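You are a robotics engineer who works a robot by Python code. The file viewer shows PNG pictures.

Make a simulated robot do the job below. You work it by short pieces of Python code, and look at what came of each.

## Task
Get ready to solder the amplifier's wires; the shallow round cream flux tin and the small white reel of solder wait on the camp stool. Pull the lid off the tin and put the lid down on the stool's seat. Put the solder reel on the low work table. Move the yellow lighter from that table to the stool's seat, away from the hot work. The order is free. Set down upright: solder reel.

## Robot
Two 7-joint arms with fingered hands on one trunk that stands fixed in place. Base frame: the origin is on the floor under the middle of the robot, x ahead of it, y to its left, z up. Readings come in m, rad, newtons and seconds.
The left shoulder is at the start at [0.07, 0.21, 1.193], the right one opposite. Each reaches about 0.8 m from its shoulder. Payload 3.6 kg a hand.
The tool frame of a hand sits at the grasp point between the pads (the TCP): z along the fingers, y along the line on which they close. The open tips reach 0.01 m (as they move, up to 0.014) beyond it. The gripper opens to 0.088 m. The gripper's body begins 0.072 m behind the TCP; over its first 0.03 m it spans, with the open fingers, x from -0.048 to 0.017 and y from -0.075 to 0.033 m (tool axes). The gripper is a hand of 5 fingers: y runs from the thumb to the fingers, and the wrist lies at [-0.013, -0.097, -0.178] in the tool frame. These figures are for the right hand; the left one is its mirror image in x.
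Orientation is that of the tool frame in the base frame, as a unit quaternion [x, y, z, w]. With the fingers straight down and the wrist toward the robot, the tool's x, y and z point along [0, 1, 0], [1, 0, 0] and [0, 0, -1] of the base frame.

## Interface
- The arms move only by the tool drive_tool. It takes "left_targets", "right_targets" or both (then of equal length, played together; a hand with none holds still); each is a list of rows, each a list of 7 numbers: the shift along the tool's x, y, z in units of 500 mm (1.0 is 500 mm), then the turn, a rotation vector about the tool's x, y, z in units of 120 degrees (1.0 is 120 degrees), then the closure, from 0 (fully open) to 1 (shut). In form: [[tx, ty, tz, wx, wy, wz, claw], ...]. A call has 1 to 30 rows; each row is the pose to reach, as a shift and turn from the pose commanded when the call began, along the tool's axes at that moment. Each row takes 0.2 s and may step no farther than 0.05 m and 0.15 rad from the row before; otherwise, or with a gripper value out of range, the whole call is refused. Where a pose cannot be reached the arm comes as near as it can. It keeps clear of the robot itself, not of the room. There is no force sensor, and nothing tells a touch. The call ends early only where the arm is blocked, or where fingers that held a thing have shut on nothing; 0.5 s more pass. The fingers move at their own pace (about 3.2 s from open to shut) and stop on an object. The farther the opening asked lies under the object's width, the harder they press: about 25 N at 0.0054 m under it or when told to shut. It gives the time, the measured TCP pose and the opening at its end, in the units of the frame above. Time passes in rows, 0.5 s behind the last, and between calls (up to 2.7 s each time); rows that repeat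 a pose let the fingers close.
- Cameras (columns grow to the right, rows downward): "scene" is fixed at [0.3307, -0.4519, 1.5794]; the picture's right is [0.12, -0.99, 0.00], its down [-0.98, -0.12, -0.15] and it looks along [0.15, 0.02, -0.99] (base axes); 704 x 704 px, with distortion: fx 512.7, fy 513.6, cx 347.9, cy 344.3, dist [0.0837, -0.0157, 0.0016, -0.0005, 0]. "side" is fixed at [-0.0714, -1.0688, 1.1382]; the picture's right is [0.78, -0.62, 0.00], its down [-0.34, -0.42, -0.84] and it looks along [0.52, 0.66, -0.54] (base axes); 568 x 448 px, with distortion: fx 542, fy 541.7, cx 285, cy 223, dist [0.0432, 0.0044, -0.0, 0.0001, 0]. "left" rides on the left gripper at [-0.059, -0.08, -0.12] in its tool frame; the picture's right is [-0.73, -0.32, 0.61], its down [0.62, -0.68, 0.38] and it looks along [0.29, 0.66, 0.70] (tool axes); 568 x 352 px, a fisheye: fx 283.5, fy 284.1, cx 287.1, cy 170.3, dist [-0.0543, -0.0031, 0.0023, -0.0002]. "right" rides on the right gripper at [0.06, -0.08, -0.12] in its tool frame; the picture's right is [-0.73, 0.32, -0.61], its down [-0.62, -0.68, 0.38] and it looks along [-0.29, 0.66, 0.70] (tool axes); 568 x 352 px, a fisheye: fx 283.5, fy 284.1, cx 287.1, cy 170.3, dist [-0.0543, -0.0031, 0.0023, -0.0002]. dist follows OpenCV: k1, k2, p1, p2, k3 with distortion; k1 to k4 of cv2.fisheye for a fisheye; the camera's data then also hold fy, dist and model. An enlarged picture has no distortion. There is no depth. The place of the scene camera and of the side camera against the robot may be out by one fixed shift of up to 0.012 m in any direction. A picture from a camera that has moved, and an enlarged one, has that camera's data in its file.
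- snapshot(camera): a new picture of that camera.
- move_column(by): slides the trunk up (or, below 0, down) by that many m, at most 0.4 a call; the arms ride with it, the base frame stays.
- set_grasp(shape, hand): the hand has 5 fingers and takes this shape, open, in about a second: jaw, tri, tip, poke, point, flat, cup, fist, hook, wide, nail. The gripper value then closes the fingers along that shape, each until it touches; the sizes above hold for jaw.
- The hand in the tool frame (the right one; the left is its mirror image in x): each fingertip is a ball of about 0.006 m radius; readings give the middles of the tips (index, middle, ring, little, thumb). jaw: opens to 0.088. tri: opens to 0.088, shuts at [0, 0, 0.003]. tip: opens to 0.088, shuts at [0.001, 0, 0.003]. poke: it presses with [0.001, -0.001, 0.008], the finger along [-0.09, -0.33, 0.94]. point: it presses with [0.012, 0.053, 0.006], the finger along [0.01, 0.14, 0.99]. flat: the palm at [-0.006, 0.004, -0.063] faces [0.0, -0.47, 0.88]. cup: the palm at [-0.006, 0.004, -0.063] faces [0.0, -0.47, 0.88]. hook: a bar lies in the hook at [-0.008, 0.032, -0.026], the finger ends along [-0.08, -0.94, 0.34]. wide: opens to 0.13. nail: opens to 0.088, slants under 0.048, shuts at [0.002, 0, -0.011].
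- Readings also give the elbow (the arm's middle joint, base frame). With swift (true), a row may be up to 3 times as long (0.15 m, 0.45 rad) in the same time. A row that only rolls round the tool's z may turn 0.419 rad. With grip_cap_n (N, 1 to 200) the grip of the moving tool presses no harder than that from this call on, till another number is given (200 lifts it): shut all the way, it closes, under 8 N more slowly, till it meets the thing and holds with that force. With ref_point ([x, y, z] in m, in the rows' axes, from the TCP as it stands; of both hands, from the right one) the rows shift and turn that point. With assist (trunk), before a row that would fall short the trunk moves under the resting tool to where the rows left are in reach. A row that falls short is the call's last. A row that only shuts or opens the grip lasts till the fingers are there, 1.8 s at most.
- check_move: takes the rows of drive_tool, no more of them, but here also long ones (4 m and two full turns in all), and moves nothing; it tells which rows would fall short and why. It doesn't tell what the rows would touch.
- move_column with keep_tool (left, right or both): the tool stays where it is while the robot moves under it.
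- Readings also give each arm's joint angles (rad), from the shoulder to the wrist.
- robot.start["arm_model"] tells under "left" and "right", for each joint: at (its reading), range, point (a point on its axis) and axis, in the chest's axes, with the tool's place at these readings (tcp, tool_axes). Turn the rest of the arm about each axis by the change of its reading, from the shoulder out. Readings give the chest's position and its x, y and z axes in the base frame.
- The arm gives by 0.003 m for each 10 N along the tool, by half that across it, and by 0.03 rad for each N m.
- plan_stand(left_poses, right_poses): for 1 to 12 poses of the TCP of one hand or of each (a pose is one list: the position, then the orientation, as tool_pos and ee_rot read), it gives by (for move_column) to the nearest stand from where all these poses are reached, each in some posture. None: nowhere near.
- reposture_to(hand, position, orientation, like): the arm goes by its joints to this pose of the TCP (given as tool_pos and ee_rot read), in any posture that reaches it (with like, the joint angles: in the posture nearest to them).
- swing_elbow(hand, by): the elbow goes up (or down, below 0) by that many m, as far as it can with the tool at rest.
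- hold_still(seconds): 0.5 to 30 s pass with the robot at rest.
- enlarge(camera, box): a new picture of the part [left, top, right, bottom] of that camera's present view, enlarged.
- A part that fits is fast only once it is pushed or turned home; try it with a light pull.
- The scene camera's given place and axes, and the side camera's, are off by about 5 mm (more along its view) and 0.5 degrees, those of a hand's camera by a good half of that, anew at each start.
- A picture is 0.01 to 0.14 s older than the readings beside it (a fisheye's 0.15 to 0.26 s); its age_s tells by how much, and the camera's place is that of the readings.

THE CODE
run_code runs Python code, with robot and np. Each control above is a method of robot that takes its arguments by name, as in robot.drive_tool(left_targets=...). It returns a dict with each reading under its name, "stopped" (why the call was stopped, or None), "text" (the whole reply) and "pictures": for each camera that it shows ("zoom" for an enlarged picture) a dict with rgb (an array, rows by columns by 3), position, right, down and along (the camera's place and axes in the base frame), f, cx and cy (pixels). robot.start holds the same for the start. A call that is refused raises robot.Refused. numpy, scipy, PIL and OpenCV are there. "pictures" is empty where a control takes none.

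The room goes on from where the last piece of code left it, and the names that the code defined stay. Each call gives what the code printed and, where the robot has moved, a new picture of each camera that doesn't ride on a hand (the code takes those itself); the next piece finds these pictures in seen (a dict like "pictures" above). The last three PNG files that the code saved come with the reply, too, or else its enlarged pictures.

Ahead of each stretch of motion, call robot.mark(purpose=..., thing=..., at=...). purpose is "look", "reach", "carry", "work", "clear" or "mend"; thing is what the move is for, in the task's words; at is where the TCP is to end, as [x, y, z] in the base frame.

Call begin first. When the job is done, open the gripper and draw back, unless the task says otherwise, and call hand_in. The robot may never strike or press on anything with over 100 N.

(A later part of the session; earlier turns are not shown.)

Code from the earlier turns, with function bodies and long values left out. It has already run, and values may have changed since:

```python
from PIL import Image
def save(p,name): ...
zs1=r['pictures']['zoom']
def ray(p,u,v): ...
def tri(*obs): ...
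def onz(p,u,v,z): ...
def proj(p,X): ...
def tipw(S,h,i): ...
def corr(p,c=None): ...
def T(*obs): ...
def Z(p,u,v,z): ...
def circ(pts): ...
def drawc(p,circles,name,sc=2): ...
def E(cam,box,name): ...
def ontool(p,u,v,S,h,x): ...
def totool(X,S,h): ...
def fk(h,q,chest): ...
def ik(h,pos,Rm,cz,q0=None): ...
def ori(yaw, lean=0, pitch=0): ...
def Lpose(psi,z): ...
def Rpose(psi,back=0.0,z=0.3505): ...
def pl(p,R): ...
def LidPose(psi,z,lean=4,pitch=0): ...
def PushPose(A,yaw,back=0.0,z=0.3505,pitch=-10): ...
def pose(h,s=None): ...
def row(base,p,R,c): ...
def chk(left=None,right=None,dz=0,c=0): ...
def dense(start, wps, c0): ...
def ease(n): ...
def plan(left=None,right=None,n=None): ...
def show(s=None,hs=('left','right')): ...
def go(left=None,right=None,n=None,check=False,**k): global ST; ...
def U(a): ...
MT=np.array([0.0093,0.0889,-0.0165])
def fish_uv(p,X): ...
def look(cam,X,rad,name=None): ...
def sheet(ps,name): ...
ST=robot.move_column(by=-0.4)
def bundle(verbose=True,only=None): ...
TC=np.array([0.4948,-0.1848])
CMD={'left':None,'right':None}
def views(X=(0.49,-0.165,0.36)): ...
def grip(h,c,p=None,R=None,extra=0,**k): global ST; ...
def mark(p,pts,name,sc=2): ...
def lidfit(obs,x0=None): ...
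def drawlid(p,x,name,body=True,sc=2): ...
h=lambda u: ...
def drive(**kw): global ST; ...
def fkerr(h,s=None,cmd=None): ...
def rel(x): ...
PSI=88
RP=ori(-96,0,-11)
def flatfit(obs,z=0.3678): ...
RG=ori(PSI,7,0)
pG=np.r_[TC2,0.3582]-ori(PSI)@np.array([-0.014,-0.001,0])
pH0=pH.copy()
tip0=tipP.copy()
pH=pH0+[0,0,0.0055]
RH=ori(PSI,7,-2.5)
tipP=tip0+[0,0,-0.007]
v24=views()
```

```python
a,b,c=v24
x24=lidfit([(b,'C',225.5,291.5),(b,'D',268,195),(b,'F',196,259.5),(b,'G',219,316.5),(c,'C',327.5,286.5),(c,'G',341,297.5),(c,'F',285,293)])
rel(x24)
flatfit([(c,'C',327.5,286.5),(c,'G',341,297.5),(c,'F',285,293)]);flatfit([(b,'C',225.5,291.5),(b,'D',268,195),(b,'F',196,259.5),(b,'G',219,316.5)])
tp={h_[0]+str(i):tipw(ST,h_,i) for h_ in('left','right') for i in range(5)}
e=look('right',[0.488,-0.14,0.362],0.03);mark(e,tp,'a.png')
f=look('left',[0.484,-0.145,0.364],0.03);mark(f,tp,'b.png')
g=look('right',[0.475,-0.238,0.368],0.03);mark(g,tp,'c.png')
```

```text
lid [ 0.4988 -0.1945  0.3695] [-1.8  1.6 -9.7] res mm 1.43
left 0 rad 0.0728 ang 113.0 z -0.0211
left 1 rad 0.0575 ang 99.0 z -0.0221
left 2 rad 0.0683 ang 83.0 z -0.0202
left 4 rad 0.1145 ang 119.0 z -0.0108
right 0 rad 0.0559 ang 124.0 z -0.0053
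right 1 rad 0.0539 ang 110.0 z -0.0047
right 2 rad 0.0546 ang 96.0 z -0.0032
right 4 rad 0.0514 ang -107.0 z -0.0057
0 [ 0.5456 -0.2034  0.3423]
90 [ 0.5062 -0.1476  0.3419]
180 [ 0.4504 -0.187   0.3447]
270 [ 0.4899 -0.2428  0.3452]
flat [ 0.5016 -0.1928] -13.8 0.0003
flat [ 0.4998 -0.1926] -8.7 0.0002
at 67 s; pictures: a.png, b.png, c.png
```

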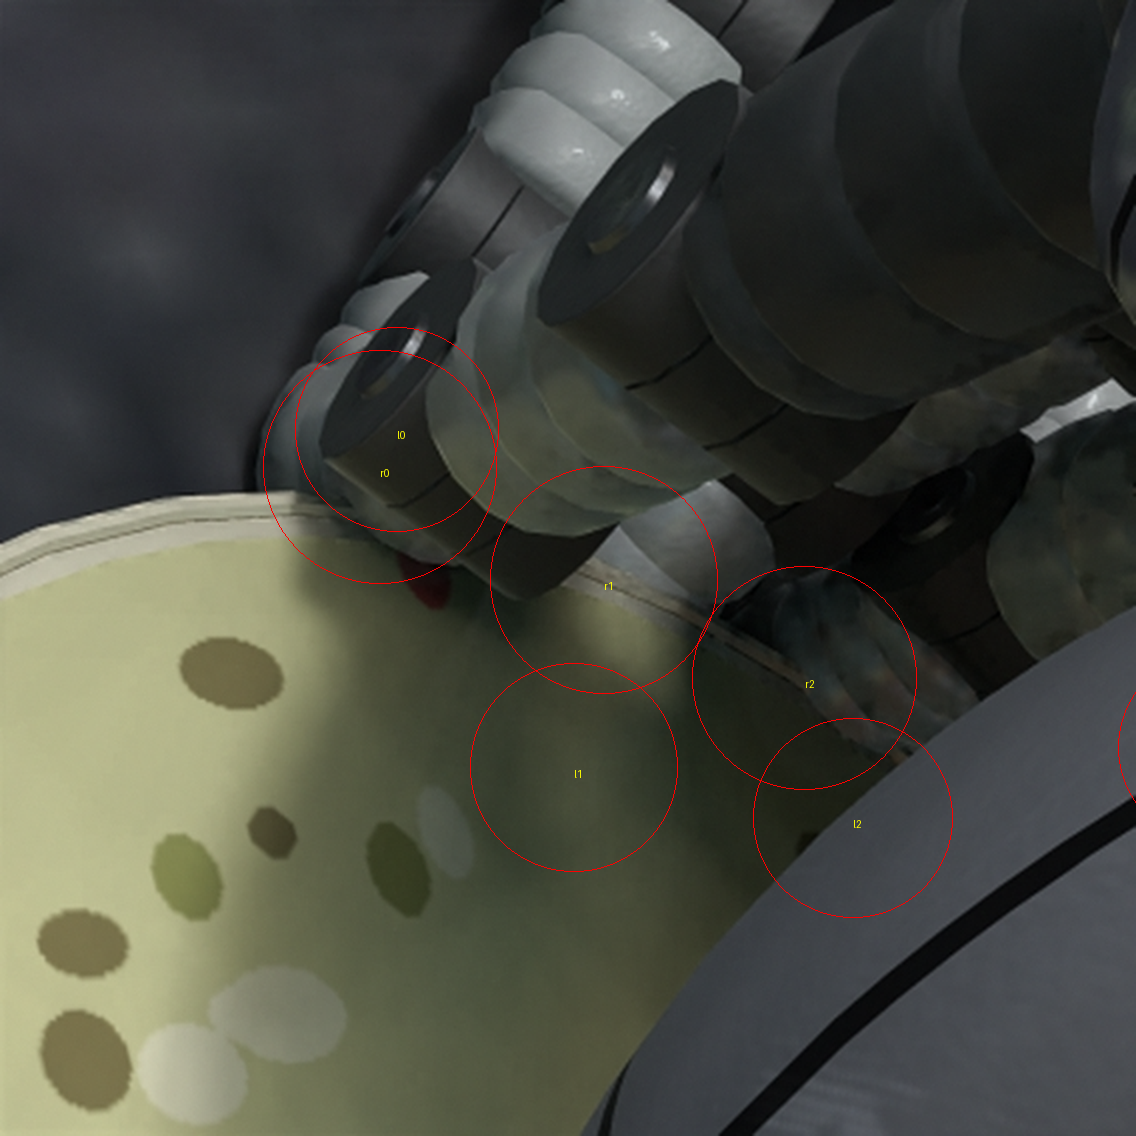

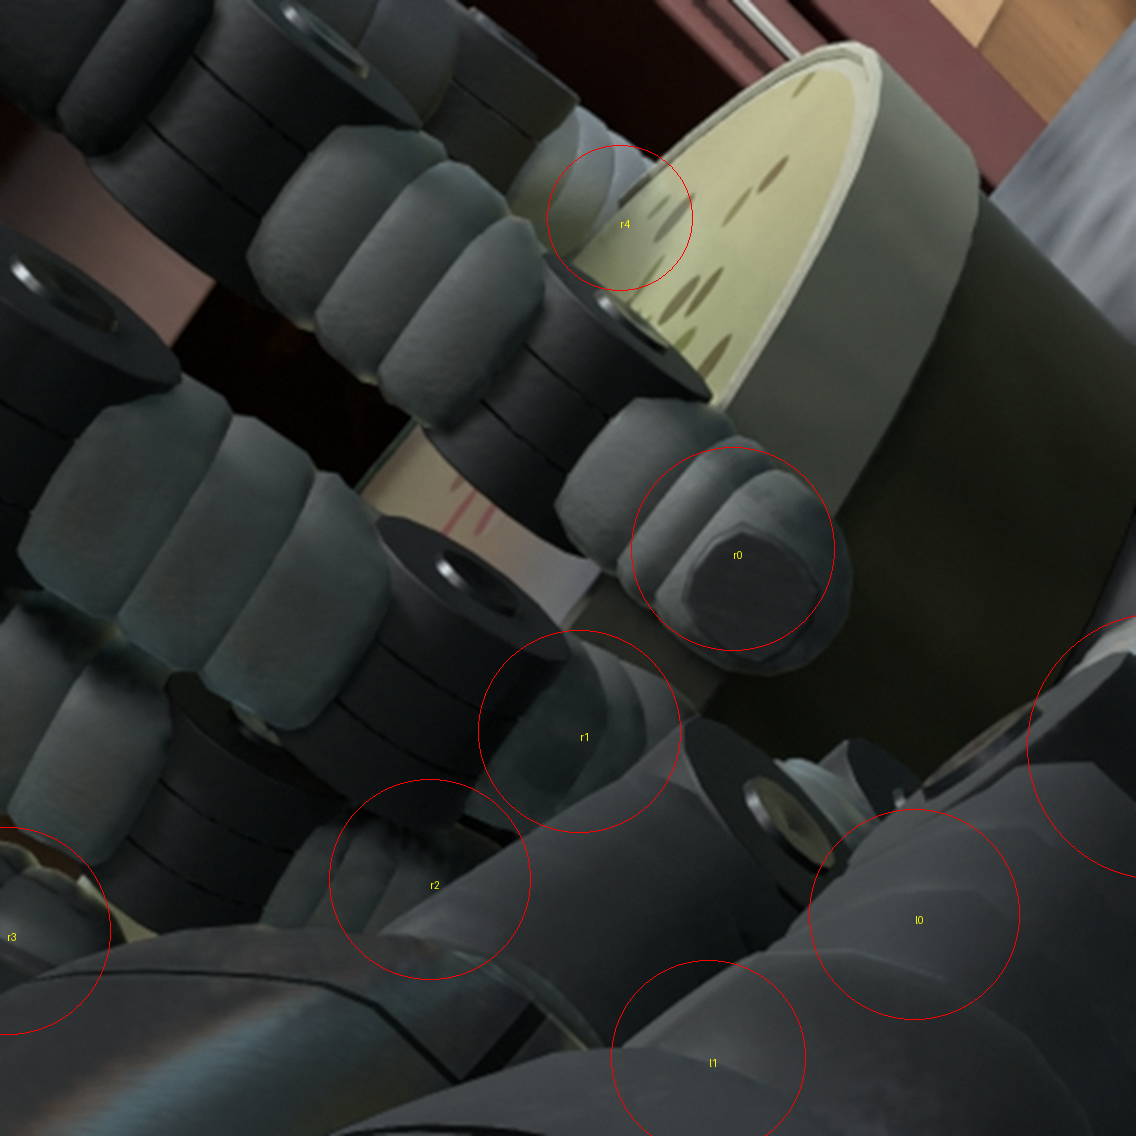

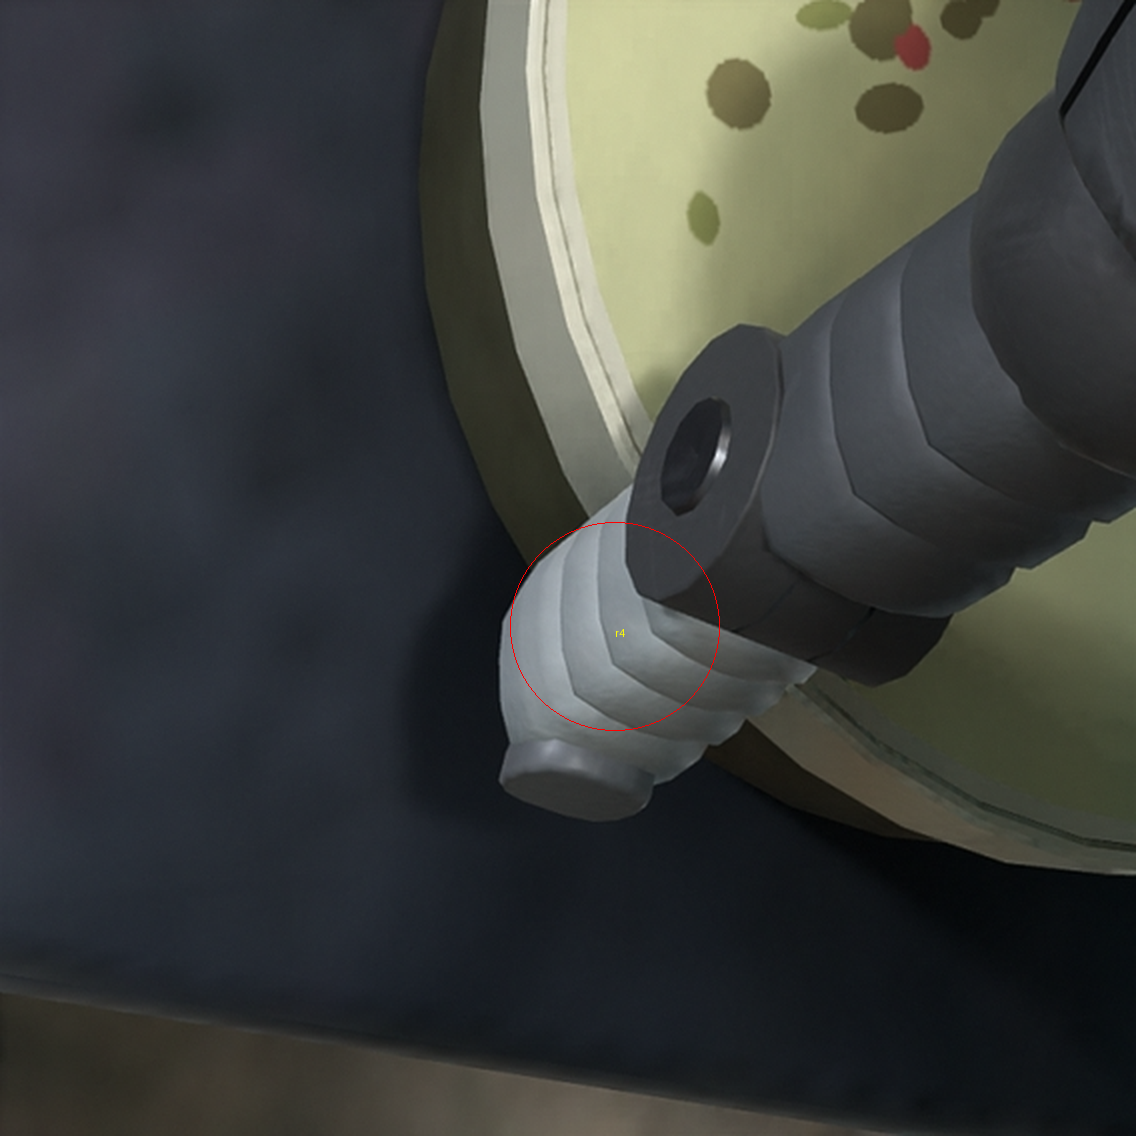

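```python
robot.mark(purpose='mend',thing='lid of the flux tin',at=[0.493,-0.19,0.36])
l0,RL0=CMD['left'];p0,R0=CMD['right']
PSI=92;RG=ori(PSI,9,1);AP=PSI-9
TC2=np.array([0.5005,-0.191])
RP=ori(AP-180,0,-9);tipP=np.r_[TC2,0.3495]+U(AP)*0.062
pG=np.r_[TC2,0.361]-ori(PSI)@np.array([-0.007,0,0])
go(left=[(l0+U(80)*0.013+[0,0,0.004],RL0,0,2.5),(tipP-RP@MT,RP,0,3)],right=[(p0+[0,-0.003,0],R0,0.15,2.5),(pG,RG,0.12,3)],n=7)
v25=views();S29=ST
```

```text
t 68.9 stopped None chest [0.0021, -0.0018, 0.7931]
left [0.5101, -0.0425, 0.3177] [0.995, -0.062, -0.003, 0.078] open 0.0 q [0.78, 0.084, -1.018, 0.764, 1.564, -1.035, -1.477] elbow [0.2973, 0.2114, 0.585]
   err mm [ 0.9  1.2 -1.6] rot [ 0.    -0.004 -0.002]
   tips tool [[-0.0098, 0.0813, -0.0206], [0.0085, 0.0895, -0.0164], [0.0269, 0.0806, -0.0208], [0.0453, 0.0658, -0.0315], [-0.0336, 0.0475, -0.039]]
   tips world [[0.4907, -0.1178, 0.3507], [0.5078, -0.1287, 0.3479], [0.5272, -0.1216, 0.3509], [0.5475, -0.1077, 0.3592], [0.4715, -0.0789, 0.3635]]
right [0.4944, -0.1912, 0.3605] [-0.019, 0.997, -0.008, -0.077] open 0.1136 q [0.815, 0.637, -1.075, 1.131, 1.709, -1.271, -1.335] elbow [0.2701, -0.3728, 0.6237]
   err mm [ 0.9  0.  -0.5] rot [ 0.005 -0.003  0.004]
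   tips tool [[0.0047, 0.0616, -0.0053], [-0.0092, 0.0627, -0.0047], [-0.0232, 0.0623, -0.0081], [-0.037, 0.0595, -0.0246], [-0.0005, -0.0635, -0.0052]]
   tips world [[0.4882, -0.1297, 0.3657], [0.5018, -0.1281, 0.3629], [0.5161, -0.128, 0.3641], [0.5324, -0.1299, 0.3783], [0.4982, -0.2545, 0.3664]]
at 69 s; pictures: scene, side, a.png, b.png, c.png
```

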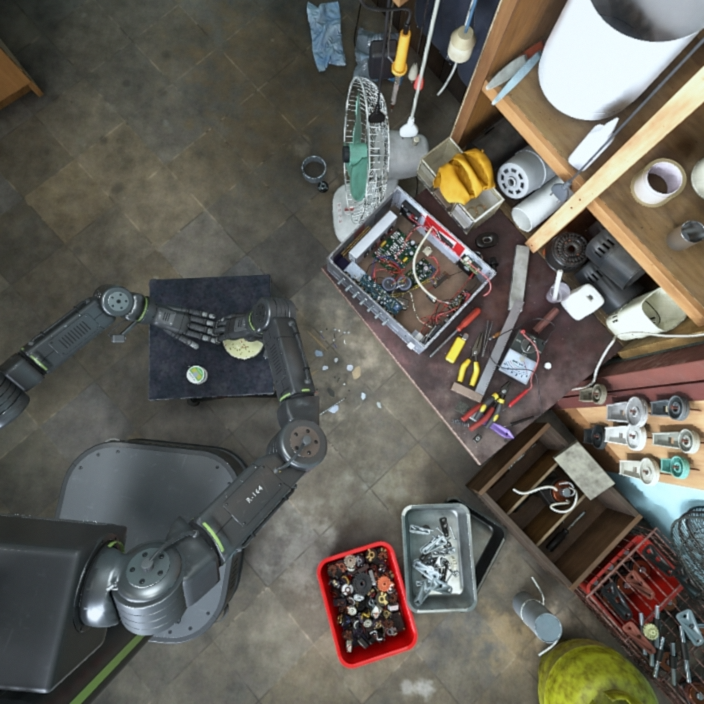

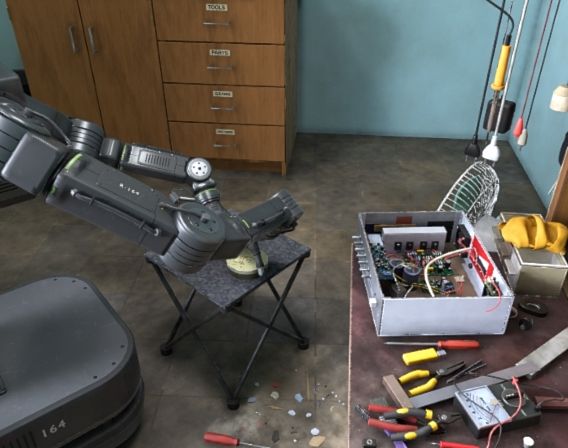

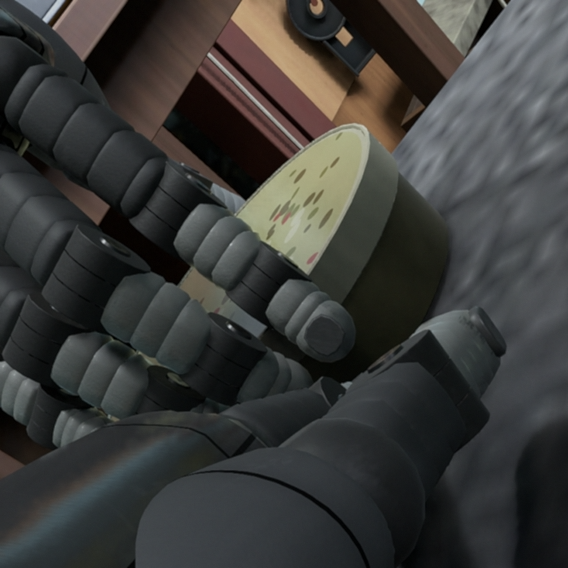

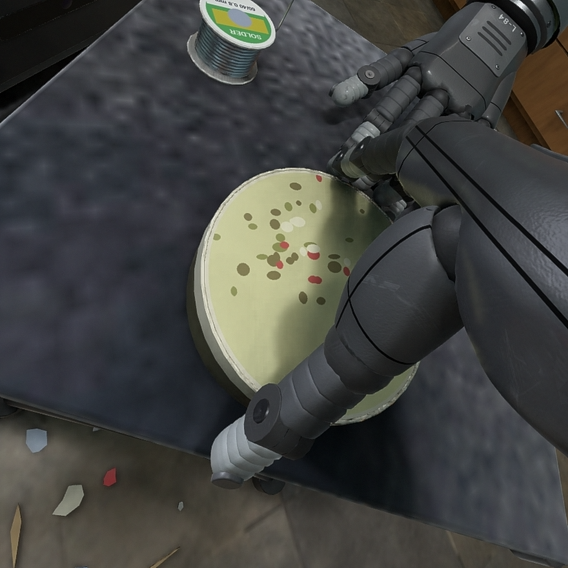

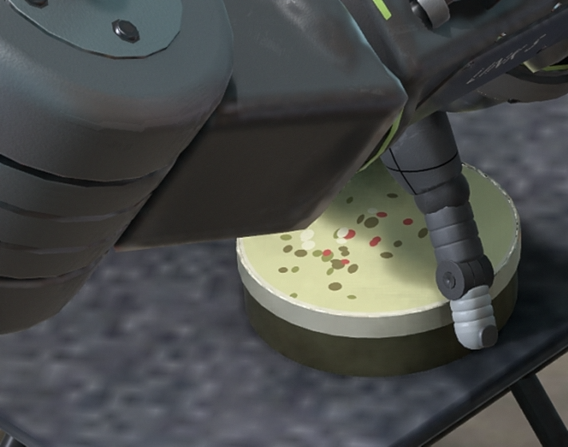

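```python
a,b,c=v25
x=flatfit([(c,'C',335,286.5),(c,'G',352.5,297.5),(c,'F',294,295),(c,'B',407.5,221.5)])
x_=flatfit([(b,'A',319,178),(b,'C',243.5,269.5),(b,'D',296,186),(b,'F',216.5,237.5),(b,'G',234,291)])
TC2=(x[:2]+x_[:2])/2
sh=np.r_[TC2-np.array([0.503,-0.192]),0];print(sh)
pG=pG+sh+[0,0.003,-0.0025]
tipC=np.r_[TC2,0.3495]+U(83.5)*0.0545-[0.001,0.0005,0]
tipP=tipC+U(263.5)*0.009+[0,0,-0.003]
robot.mark(purpose='work',thing='flux tin (hold its body)',at=(tipP-RP@MT).tolist())
go(left=[(tipC+U(83.5)*0.002-RP@MT,RP,0,3),(tipP-RP@MT,RP,0,3)],right=[(pG,RG,0.2,3),(pG,RG,0.2,3)],n=8)
v26=views();S30=ST
```

```text
flat [ 0.5022 -0.1915] -8.0 0.0003
flat [ 0.5028 -0.1901] -8.2 0.0007
[-0.00049302  0.00117223  0.        ]
t 71.2 stopped None chest [0.0025, -0.0001, 0.7914]
left [0.5091, -0.0557, 0.3162] [0.994, -0.061, -0.002, 0.089] open 0.081 q [0.778, 0.049, -1.002, 0.721, 1.571, -1.025, -1.508] elbow [0.2971, 0.2028, 0.5861]
   err mm [ 1.3  4.7 -0.1] rot [-0.022 -0.004  0.   ]
   tips tool [[-0.01, 0.0792, -0.0189], [0.0093, 0.0875, -0.0141], [0.0285, 0.0822, -0.0197], [0.0453, 0.0658, -0.0315], [-0.0336, 0.0475, -0.039]]
   tips world [[0.4899, -0.1285, 0.3488], [0.508, -0.1398, 0.3456], [0.5277, -0.136, 0.3504], [0.5466, -0.1199, 0.3592], [0.4706, -0.0911, 0.3628]]
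right [0.4929, -0.189, 0.3577] [-0.015, 0.997, -0.005, -0.076] open 0.1056 q [0.81, 0.632, -1.072, 1.124, 1.709, -1.262, -1.339] elbow [0.2699, -0.37, 0.6216]
   err mm [-0.1 -1.9 -0.8] rot [ 0.01  -0.004 -0.004]
   tips tool [[0.0054, 0.0561, -0.0028], [-0.008, 0.0569, -0.0007], [-0.0252, 0.053, -0.0027], [-0.0367, 0.0539, -0.0208], [0.0011, -0.0598, -0.0046]]
   tips world [[0.4863, -0.1331, 0.3609], [0.4992, -0.1319, 0.3567], [0.5166, -0.1353, 0.3561], [0.5307, -0.1338, 0.3723], [0.4943, -0.2487, 0.3629]]
at 71 s; pictures: scene, side, a.png, b.png, c.png
```

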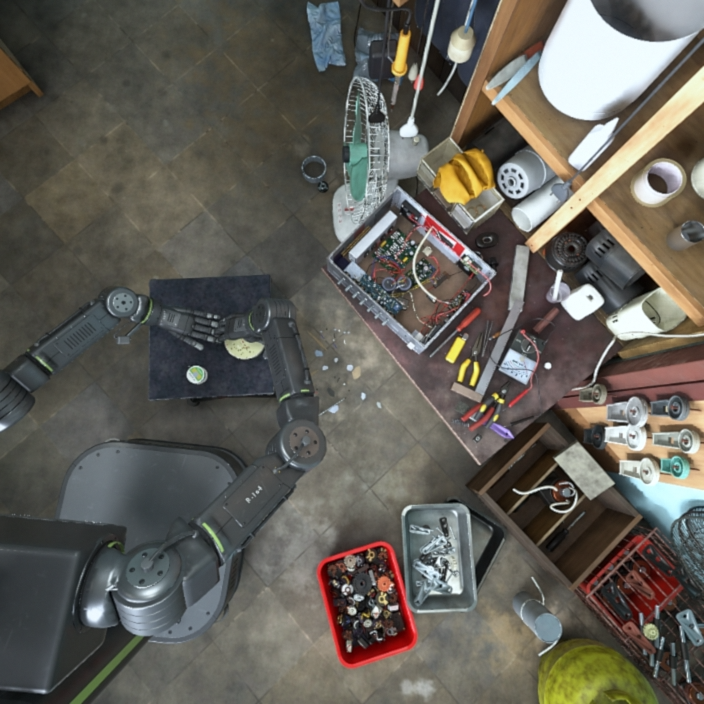

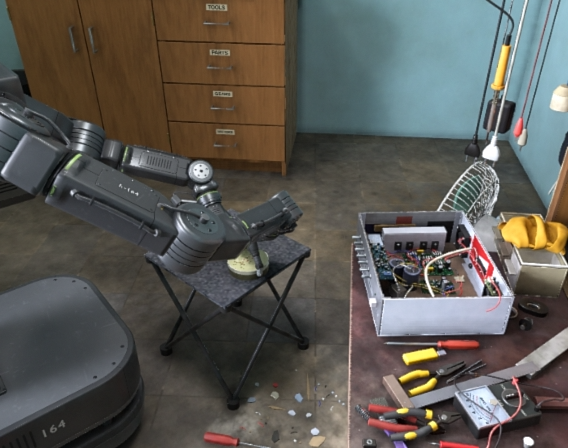

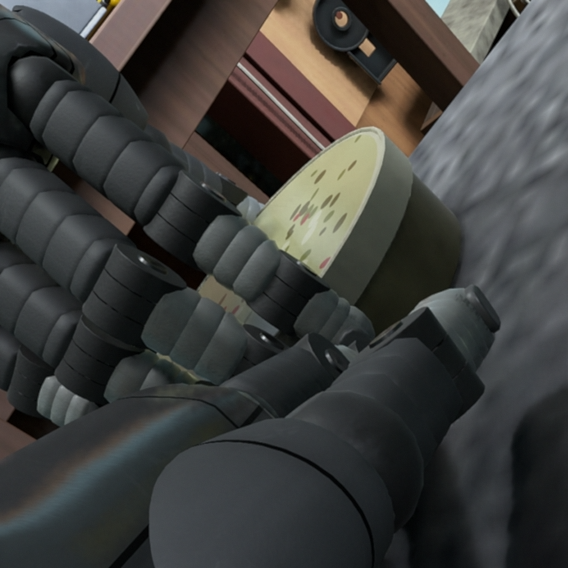

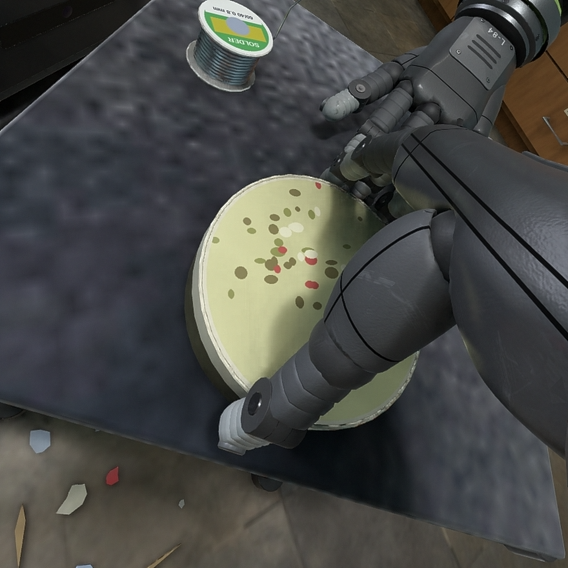

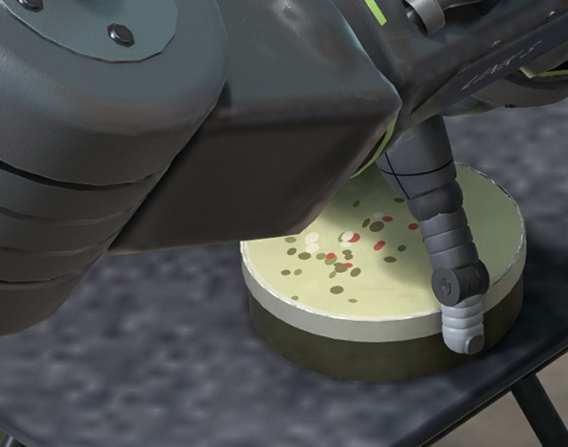

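```python
RG=ori(PSI,8,0);pG=pG+[0,0,0.001]
robot.mark(purpose='reach',thing='lid of the flux tin',at=pG.tolist())
drive(right=[(pG,RG,0.24)]+[(pG,RG,0.55)]*4);show(hs=('left',))
v27=views();S31=ST
```

```text
t 73.1 stopped None chest [0.002, 0.0, 0.7916]
right [0.4931, -0.1903, 0.3629] [-0.017, 0.997, -0.002, -0.071] open 0.0882 q [0.805, 0.646, -1.065, 1.141, 1.712, -1.26, -1.342] elbow [0.2709, -0.3724, 0.6226]
   err mm [ 0.1 -3.2  3.4] rot [-0.002  0.003 -0.001]
   tips tool [[0.0049, 0.0498, 0.0025], [-0.0094, 0.0492, 0.0028], [-0.0234, 0.047, 0.0004], [-0.0357, 0.046, -0.0147], [0.0042, -0.0557, -0.0011]]
   tips world [[0.4862, -0.1407, 0.361], [0.5003, -0.1408, 0.3587], [0.5146, -0.1425, 0.3591], [0.5289, -0.143, 0.3723], [0.491, -0.2461, 0.3647]]
t 73.1 stopped None chest [0.002, 0.0, 0.7916]
left [0.5091, -0.0555, 0.316] [0.995, -0.059, -0.002, 0.085] open 0.081 q [0.78, 0.047, -1.007, 0.721, 1.564, -1.021, -1.496] elbow [0.2998, 0.2009, 0.5869]
   err mm [ 1.3  4.9 -0.3] rot [-0.014 -0.004  0.004]
   tips tool [[-0.01, 0.0806, -0.0202], [0.009, 0.0872, -0.0157], [0.0267, 0.0821, -0.0206], [0.0453, 0.0658, -0.0315], [-0.0336, 0.0475, -0.039]]
   tips world [[0.49, -0.1298, 0.3495], [0.5081, -0.1392, 0.3463], [0.5263, -0.1355, 0.3504], [0.5468, -0.1199, 0.3585], [0.4707, -0.0914, 0.3623]]
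at 73 s; pictures: scene, side, a.png, b.png, c.png
```

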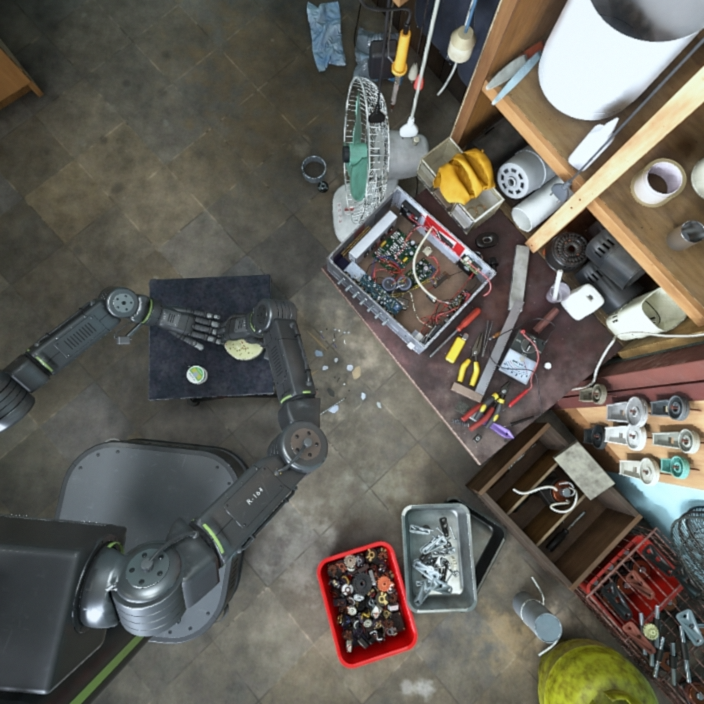

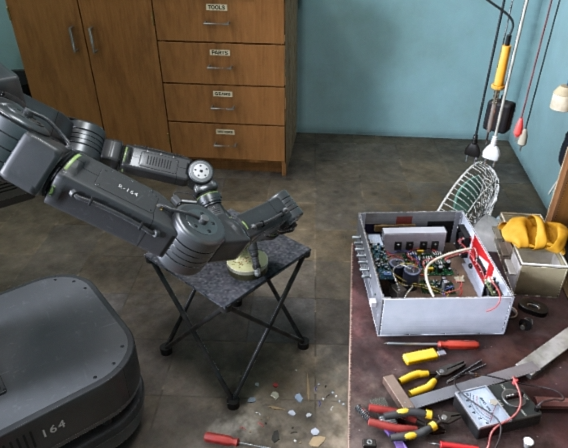

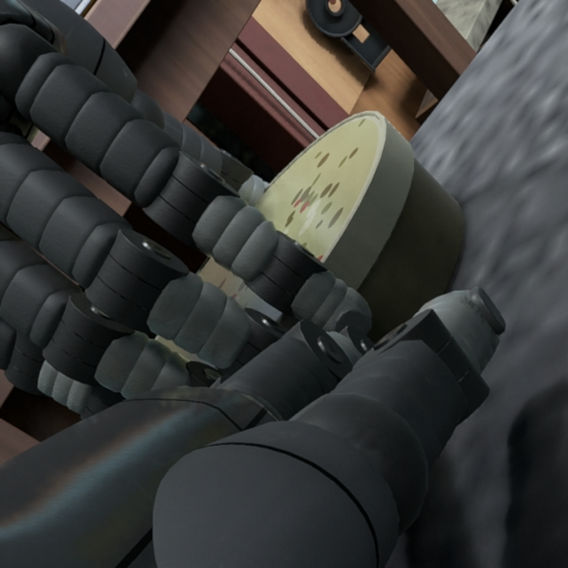

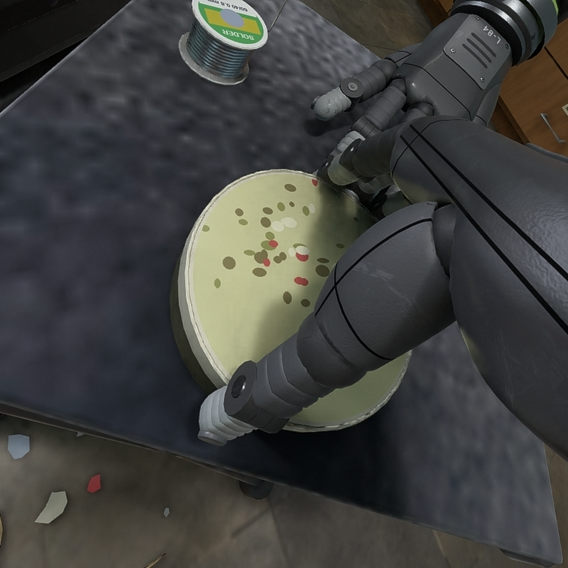

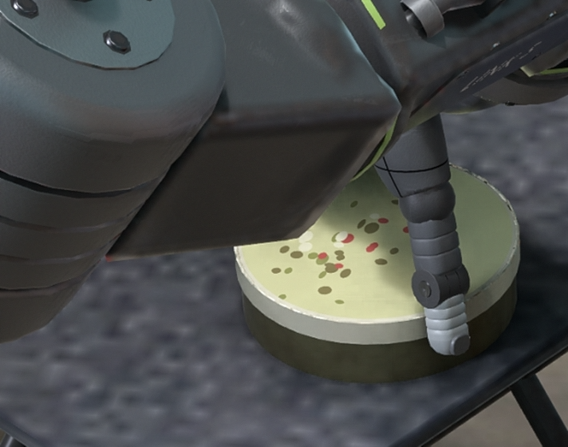

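```python
pH=pG+[0,0,0.008];RH=ori(PSI,8,-5.5);tipP=tipP+[0,0,-0.002]
robot.mark(purpose='work',thing='lid of the flux tin',at=pH.tolist())
go(left=[(tipP-RP@MT,RP,0)],right=[(pH,RH,0.55)],n=4)
v28=views();S32=ST
```

```text
t 74.6 stopped None chest [0.003, -0.0009, 0.794]
left [0.5092, -0.0552, 0.3134] [0.995, -0.058, -0.001, 0.087] open 0.0001 q [0.78, 0.042, -0.998, 0.703, 1.571, -1.019, -1.513] elbow [0.2991, 0.2008, 0.584]
   err mm [ 1.4  5.2 -0.9] rot [-0.018 -0.006  0.006]
   tips tool [[-0.0097, 0.0808, -0.0205], [0.0107, 0.092, -0.0191], [0.0267, 0.0821, -0.0206], [0.0453, 0.0658, -0.0315], [-0.0336, 0.0475, -0.039]]
   tips world [[0.4905, -0.1296, 0.3475], [0.5095, -0.1431, 0.3482], [0.5265, -0.135, 0.3481], [0.547, -0.1193, 0.3562], [0.4708, -0.091, 0.3598]]
right [0.492, -0.194, 0.3642] [-0.018, 0.996, 0.038, -0.074] open 0.0892 q [0.782, 0.651, -1.019, 1.114, 1.784, -1.283, -1.408] elbow [0.2649, -0.3762, 0.6182]
   err mm [-1.  -6.9 -3.3] rot [-0.018  0.007 -0.004]
   tips tool [[0.0055, 0.0488, 0.0022], [-0.01, 0.0471, 0.0029], [-0.0247, 0.046, -0.0002], [-0.0357, 0.046, -0.0147], [0.0086, -0.0546, -0.0003]]
   tips world [[0.4848, -0.1454, 0.3667], [0.5, -0.1464, 0.3636], [0.5151, -0.1472, 0.3644], [0.5281, -0.1478, 0.3771], [0.4852, -0.2488, 0.3615]]
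at 75 s; pictures: scene, side, a.png, b.png, c.png
```

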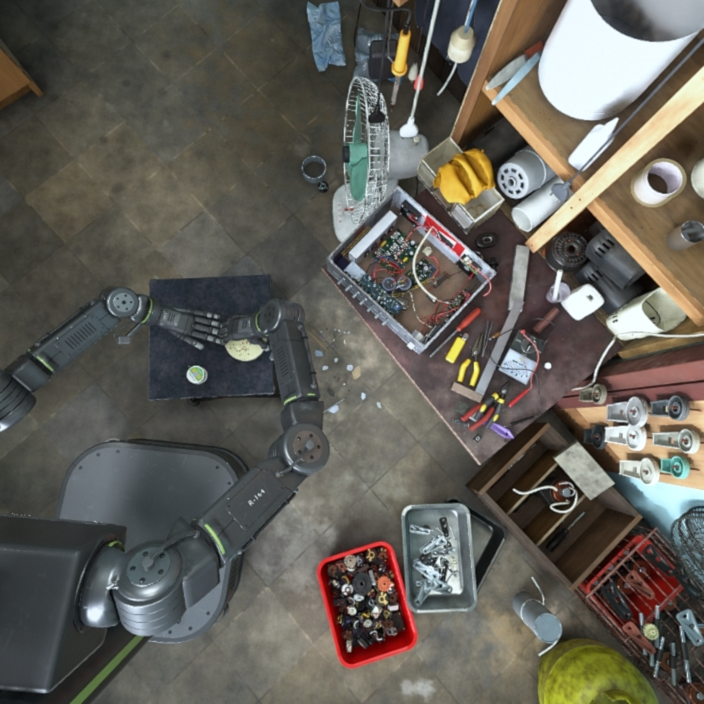

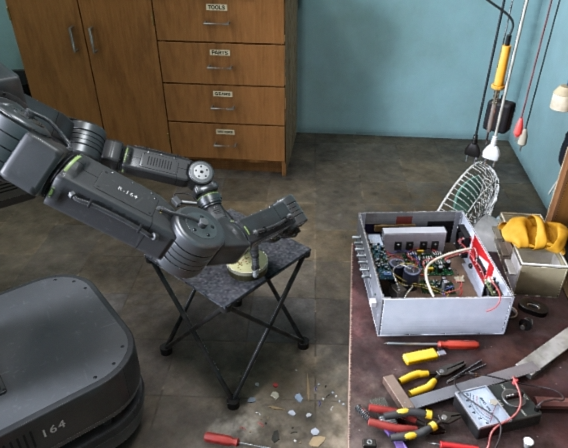

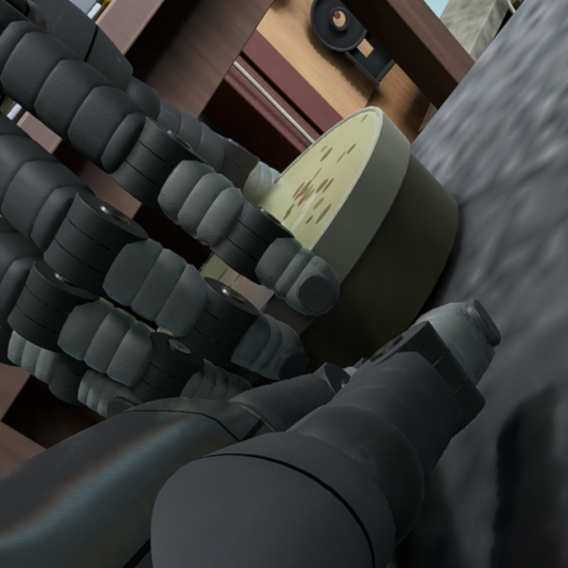

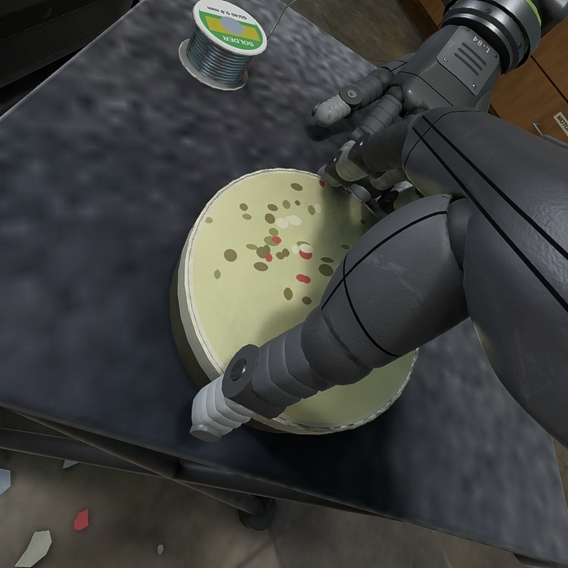

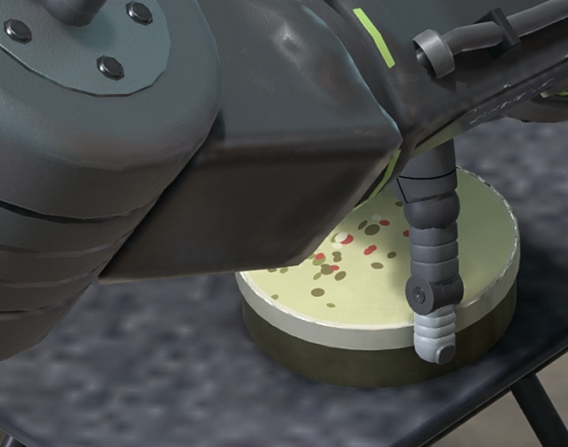

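```python
pH=pH+[0,0,0.005];RH=ori(PSI,8,-7);tipP=tipP+[0,0,-0.0015]
robot.mark(purpose='work',thing='lid of the flux tin',at=pH.tolist())
go(left=[(tipP-RP@MT,RP,0)],right=[(pH,RH,0.55)],n=3)
v29=views();S33=ST
```

```text
t 75.8 stopped None chest [0.0011, -0.0009, 0.7926]
left [0.5083, -0.0569, 0.3137] [0.994, -0.056, -0.001, 0.089] open 0.0001 q [0.777, 0.038, -0.997, 0.698, 1.573, -1.018, -1.517] elbow [0.2951, 0.1961, 0.5831]
   err mm [0.5 3.5 0.9] rot [-0.022 -0.005  0.01 ]
   tips tool [[-0.0099, 0.0813, -0.0202], [0.0096, 0.089, -0.0184], [0.0267, 0.0821, -0.0206], [0.0453, 0.0658, -0.0315], [-0.0336, 0.0475, -0.039]]
   tips world [[0.4897, -0.1317, 0.3479], [0.5082, -0.1417, 0.3477], [0.5259, -0.1365, 0.3487], [0.5464, -0.1207, 0.3567], [0.4701, -0.0927, 0.3602]]
right [0.4919, -0.1925, 0.3742] [-0.022, 0.995, 0.057, -0.073] open 0.0772 q [0.817, 0.679, -1.082, 1.121, 1.876, -1.264, -1.44] elbow [0.2635, -0.3821, 0.6259]
   err mm [-1.1 -5.4  1.7] rot [-0.005  0.005  0.001]
   tips tool [[0.0053, 0.0355, 0.0048], [-0.0086, 0.0461, 0.0028], [-0.0237, 0.0425, 0.001], [-0.0357, 0.046, -0.0147], [0.0085, -0.0498, 0.0011]]
   tips world [[0.4847, -0.157, 0.3744], [0.4983, -0.146, 0.3756], [0.5137, -0.149, 0.3748], [0.5277, -0.1466, 0.3889], [0.4851, -0.2422, 0.3685]]
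at 76 s; pictures: scene, side, a.png, b.png, c.png
```

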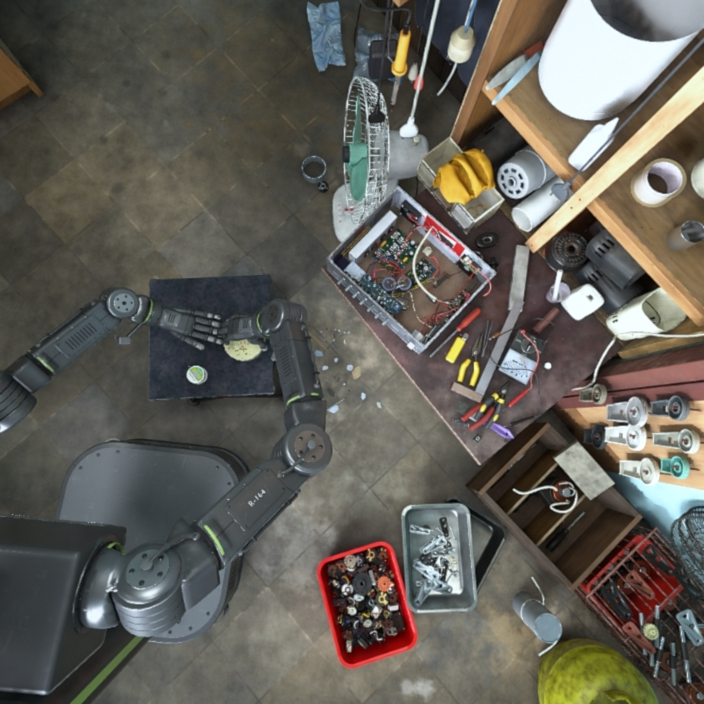

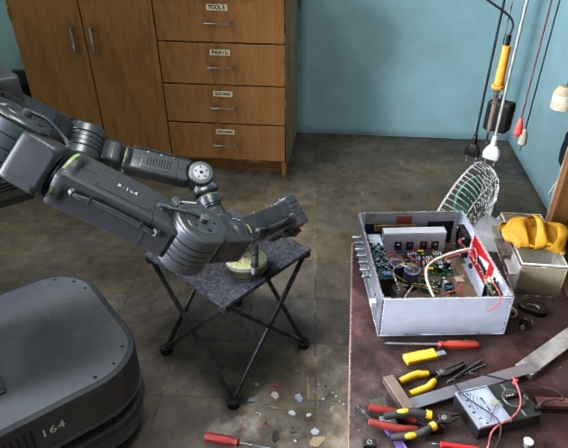

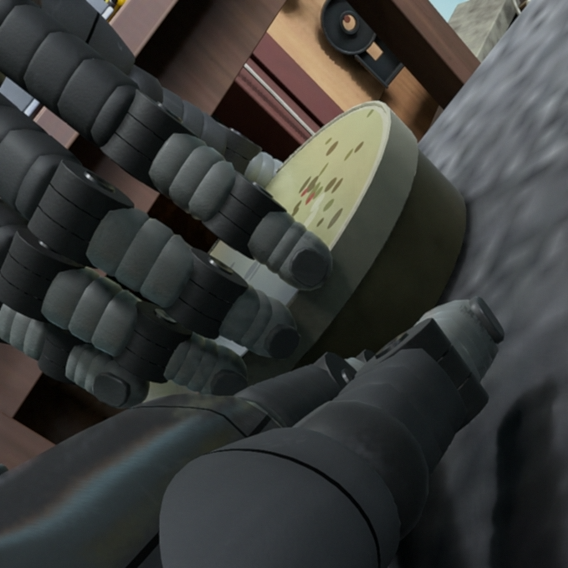

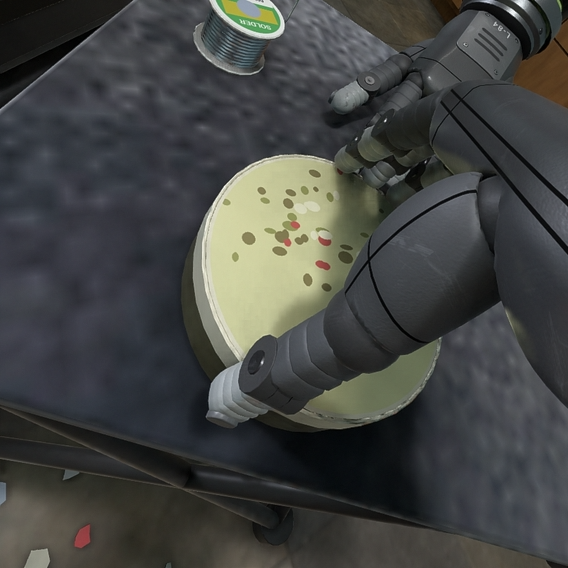

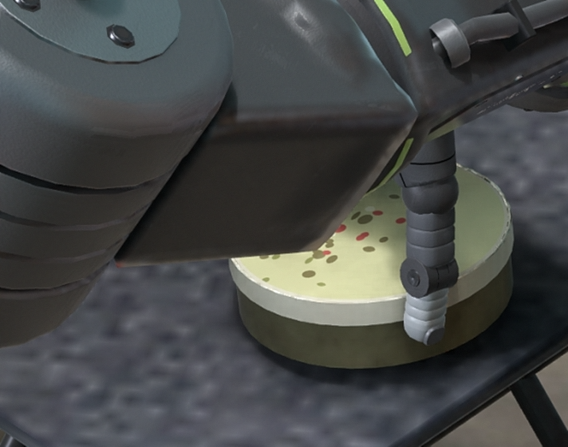

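```python
E1=Z(zs1,573.5,200,0.341);E2=Z(zs1,583,520,0.341);ed=(E1-E2)[:2];ed/=np.linalg.norm(ed);en=np.array([-ed[1],ed[0]]);YE=np.degrees(np.arctan2(ed[1],ed[0]))
print(E1,E2,YE,'orig dist',(TC-E2[:2])@en)
print([( (Z(v25[1],*uv,0.341)-E2)[:2]@en).round(4) for uv in [(10,400),(150,436),(350,488),(500,527)]])
a,b,c=v29
x29=lidfit([(b,'C',249,238),(b,'D',314.5,174),(b,'F',226.5,202.5),(b,'G',235.5,257),(c,'C',309,274),(c,'G',321.5,285),(c,'F',265,279),(c,'B',400.5,220.5),(a,'D',334,217)])
TCX=x29[:2]-en*((x29[:2]-E2[:2])@en-0.032);print('target',TCX,np.linalg.norm(TCX-TC))
def xpose(h,TCX,yaw,theta,s_t,z_t,z_i,yt=-0.046,yi=0.046):
    sg=1 if h=='right' else -1
    th=np.array([0,yt,0.002]);ix=np.array([sg*0.005,yi,0.003])
    from scipy.optimize import brentq
    pit=brentq(lambda p:(ori(yaw,sg*theta,p)@(ix-th))[2]-(z_i-z_t),-30,30);R=ori(yaw,sg*theta,pit)
    u=U(yaw);v=-sg*U(yaw+90)
    s_i=s_t+(R@(ix-th))@v;rt=0.0555 if z_t>0.356 else 0.0543;ri=0.0555 if z_i>0.356 else 0.0543
    a_t=-np.sqrt((rt+0.001)**2-s_t**2);a_i=np.sqrt(ri**2-s_i**2)
    mid=np.r_[TCX,(z_t+z_i)/2]+u*(a_t+a_i)/2+v*(s_t+s_i)/2
    print(h,'pitch',round(pit,1),'chord',round(a_i-a_t,4),'s_i',round(s_i,4))
    return mid-R@((th+ix)/2),R
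JAW=np.array([[0.005,0.046,0.003],[-0.009,0.044,0.004],[-0.023,0.044,0.001],[-0.036,0.043,-0.014],[0,-0.046,0.002]])
XR=xpose('right',TCX,YE,48,0.0315,0.3605,0.3505);XL=xpose('left',TCX,YE,39,0.0315,0.3505,0.3648)
for h_,(p,R) in(('right',XR),('left',XL)):
    for t in JAW*[1 if h_=='right' else -1,1,1]:
        w=p+R@t;print(h_,w.round(4),'edge',((w-E2)[:2]@en).round(4),'rad',np.linalg.norm(w[:2]-TCX).round(4))
print(chk(left=[(XL[0]+[0,0.03,0.04],XL[1]),XL],right=[(XR[0]+[0,-0.03,0.04],XR[1]),XR]))
print(ik('left',*XL,0.792,ST['left_joint angles']),ik('right',*XR,0.792,ST['right_joint angles']))
```

```text
[ 0.5954 -0.2414  0.341 ] [ 0.4174 -0.2723  0.341 ] 9.848146541195096 orig dist 0.07297234364424
[np.float64(0.0011), np.float64(0.0025), np.float64(0.0051), np.float64(0.0075)]
lid [ 0.4983 -0.1914  0.371 ] [ -3.4   0.3 -17.2] res mm 2.48
target [ 0.50409073 -0.22477229] 0.04103780879751218
right pitch 8.1 chord 0.0938 s_i 0.0274
left pitch -7.5 chord 0.0939 s_i 0.027
right [ 0.5538 -0.244   0.3505] edge 0.0046 rad 0.0533
right [ 0.5518 -0.2531  0.3398] edge -0.004 rad 0.0555
right [ 0.5526 -0.2647  0.3315] edge -0.0156 rad 0.0629
right [ 0.5551 -0.2844  0.332 ] edge -0.0355 rad 0.0785
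right [ 0.4644 -0.2636  0.3605] edge 0.0005 rad 0.0556
left [ 0.5458 -0.1901  0.3648] edge 0.059 rad 0.0542
left [ 0.5433 -0.1802  0.355 ] edge 0.0692 rad 0.0594
left [ 0.5419 -0.1675  0.3486] edge 0.082 rad 0.0687
left [ 0.5372 -0.1484  0.3519] edge 0.1015 rad 0.0832
left [ 0.4554 -0.2013  0.3505] edge 0.0635 rad 0.0541
left hand would fall short: row 1 (row 1: the arm would meet the robot's body; short by 0.004 m and 0.052 rad; another posture of the arm reaches the last pose; with assist the robot looks for a place from which the rows are in reach)
left fingertips at the last pose, as now bent (base frame): [[0.574, -0.18, 0.385], [0.581, -0.164, 0.373], [0.573, -0.15, 0.363], [0.554, -0.131, 0.359], [0.538, -0.193, 0.411]]
right fingertips at the last pose, as now bent (base frame): [[0.545, -0.239, 0.349], [0.556, -0.248, 0.338], [0.552, -0.259, 0.33], [0.56, -0.279, 0.33], [0.462, -0.254, 0.366]]
(array([ 0.32, -0.19, -0.88,  1.18,  2.67,  0.66, -1.58]), np.float64(0.0), 0.0, array([0.181, 0.13 , 0.516])) (array([ 0.55,  0.87, -0.95,  1.14,  2.17, -0.74, -0.34]), np.float64(0.0), 0.0, array([ 0.198, -0.429,  0.617]))
at 76 s; pictures: scene, side
```

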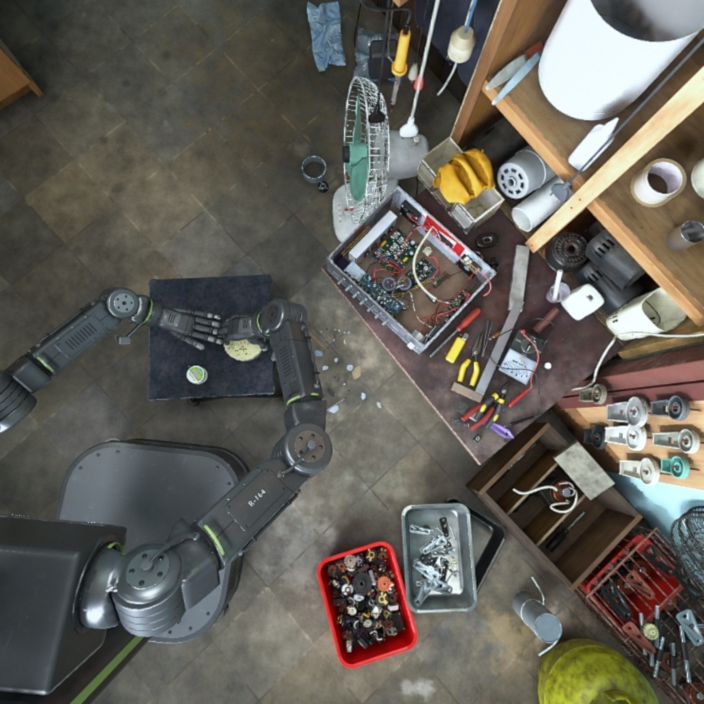

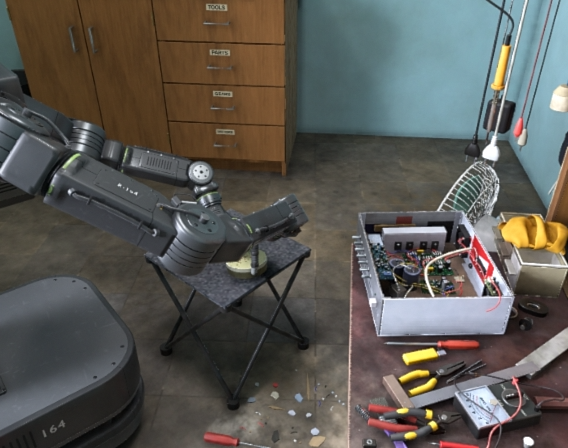

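```python
zs10=E('scene',[140,260,300,420],'a.png')
Image.fromarray((zs10['rgb']*0.5+zs1['rgb']*0.5).astype(np.uint8)).save('a.png')
TCX=np.array([0.5,-0.2295]);print((TCX-E2[:2])@en)
XR=xpose('right',TCX,YE,48,0.0315,0.3605,0.3505);XL=xpose('left',TCX,YE,39,0.0315,0.3505,0.3648)
for mids in ([([0.51,-0.06,0.39],ori(-70,0,0)),([0.5,-0.11,0.42],ori(-30,0,0)),([0.5,-0.14,0.42],ori(0,-10,0))],
             [([0.51,-0.06,0.39],ori(-70,-5,0)),([0.5,-0.11,0.42],ori(-30,-15,0)),([0.5,-0.14,0.42],ori(0,-28,0))],
             [([0.51,-0.06,0.39],ori(-70,-25,0)),([0.5,-0.11,0.42],ori(-30,-39,0))]):
    print(chk(left=mids+[(XL[0]+[0,0.02,0.03],XL[1]),XL]).split('\n')[0])
for yaw in (10,0,-10):
    X_=xpose('left',TCX,yaw,39,0.0315,0.3505,0.3648)
    for cz in (0.85,0.792,0.74): print(yaw,cz,ik('left',*X_,cz,[0.6,0,-1,1.2,-0.4,-0.7,1.5]))
```

```text
0.028041624599102987
right pitch 8.1 chord 0.0938 s_i 0.0274
left pitch -7.5 chord 0.0939 s_i 0.027
every row is in reach
every row is in reach
every row is in reach
left pitch -7.5 chord 0.0939 s_i 0.027
10 0.85 (array([ 0.42, -0.21, -1.06,  0.87, -0.66, -0.53,  1.99]), np.float64(0.0), 0.0, array([0.204, 0.122, 0.587]))
10 0.792 (array([ 0.42, -0.13, -1.07,  1.18, -0.44, -0.72,  1.76]), np.float64(0.0), 0.0, array([0.206, 0.145, 0.523]))
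10 0.74 (array([ 0.45, -0.1 , -1.07,  1.37, -0.33, -0.88,  1.66]), np.float64(0.0), 0.0, array([0.214, 0.155, 0.473]))
left pitch -7.5 chord 0.0939 s_i 0.027
0 0.85 (array([ 0.47, -0.17, -1.06,  0.85, -0.4 , -0.36,  1.7 ]), np.float64(0.0), 0.0, array([0.219, 0.133, 0.591]))
0 0.792 (array([ 0.5 , -0.07, -1.11,  1.16, -0.19, -0.58,  1.57]), np.float64(0.0), 0.0, array([0.229, 0.163, 0.531]))
0 0.74 (array([ 0.54, -0.03, -1.11,  1.35, -0.09, -0.75,  1.51]), np.float64(0.0), 0.0, array([0.239, 0.176, 0.484]))
left pitch -7.5 chord 0.0939 s_i 0.027
-10 0.85 (array([ 0.63, -0.13, -1.3 ,  0.76, -0.03, -0.2 ,  1.56]), np.float64(0.0), 0.0, array([0.255, 0.143, 0.612]))
-10 0.792 (array([ 0.65, -0.01, -1.27,  1.09,  0.12, -0.44,  1.43]), np.float64(0.0), 0.0, array([0.264, 0.178, 0.554]))
-10 0.74 (array([ 0.67,  0.03, -1.22,  1.29,  0.2 , -0.6 ,  1.36]), np.float64(0.0), 0.0, array([0.271, 0.193, 0.506]))
at 76 s; pictures: scene, side, a.png
```

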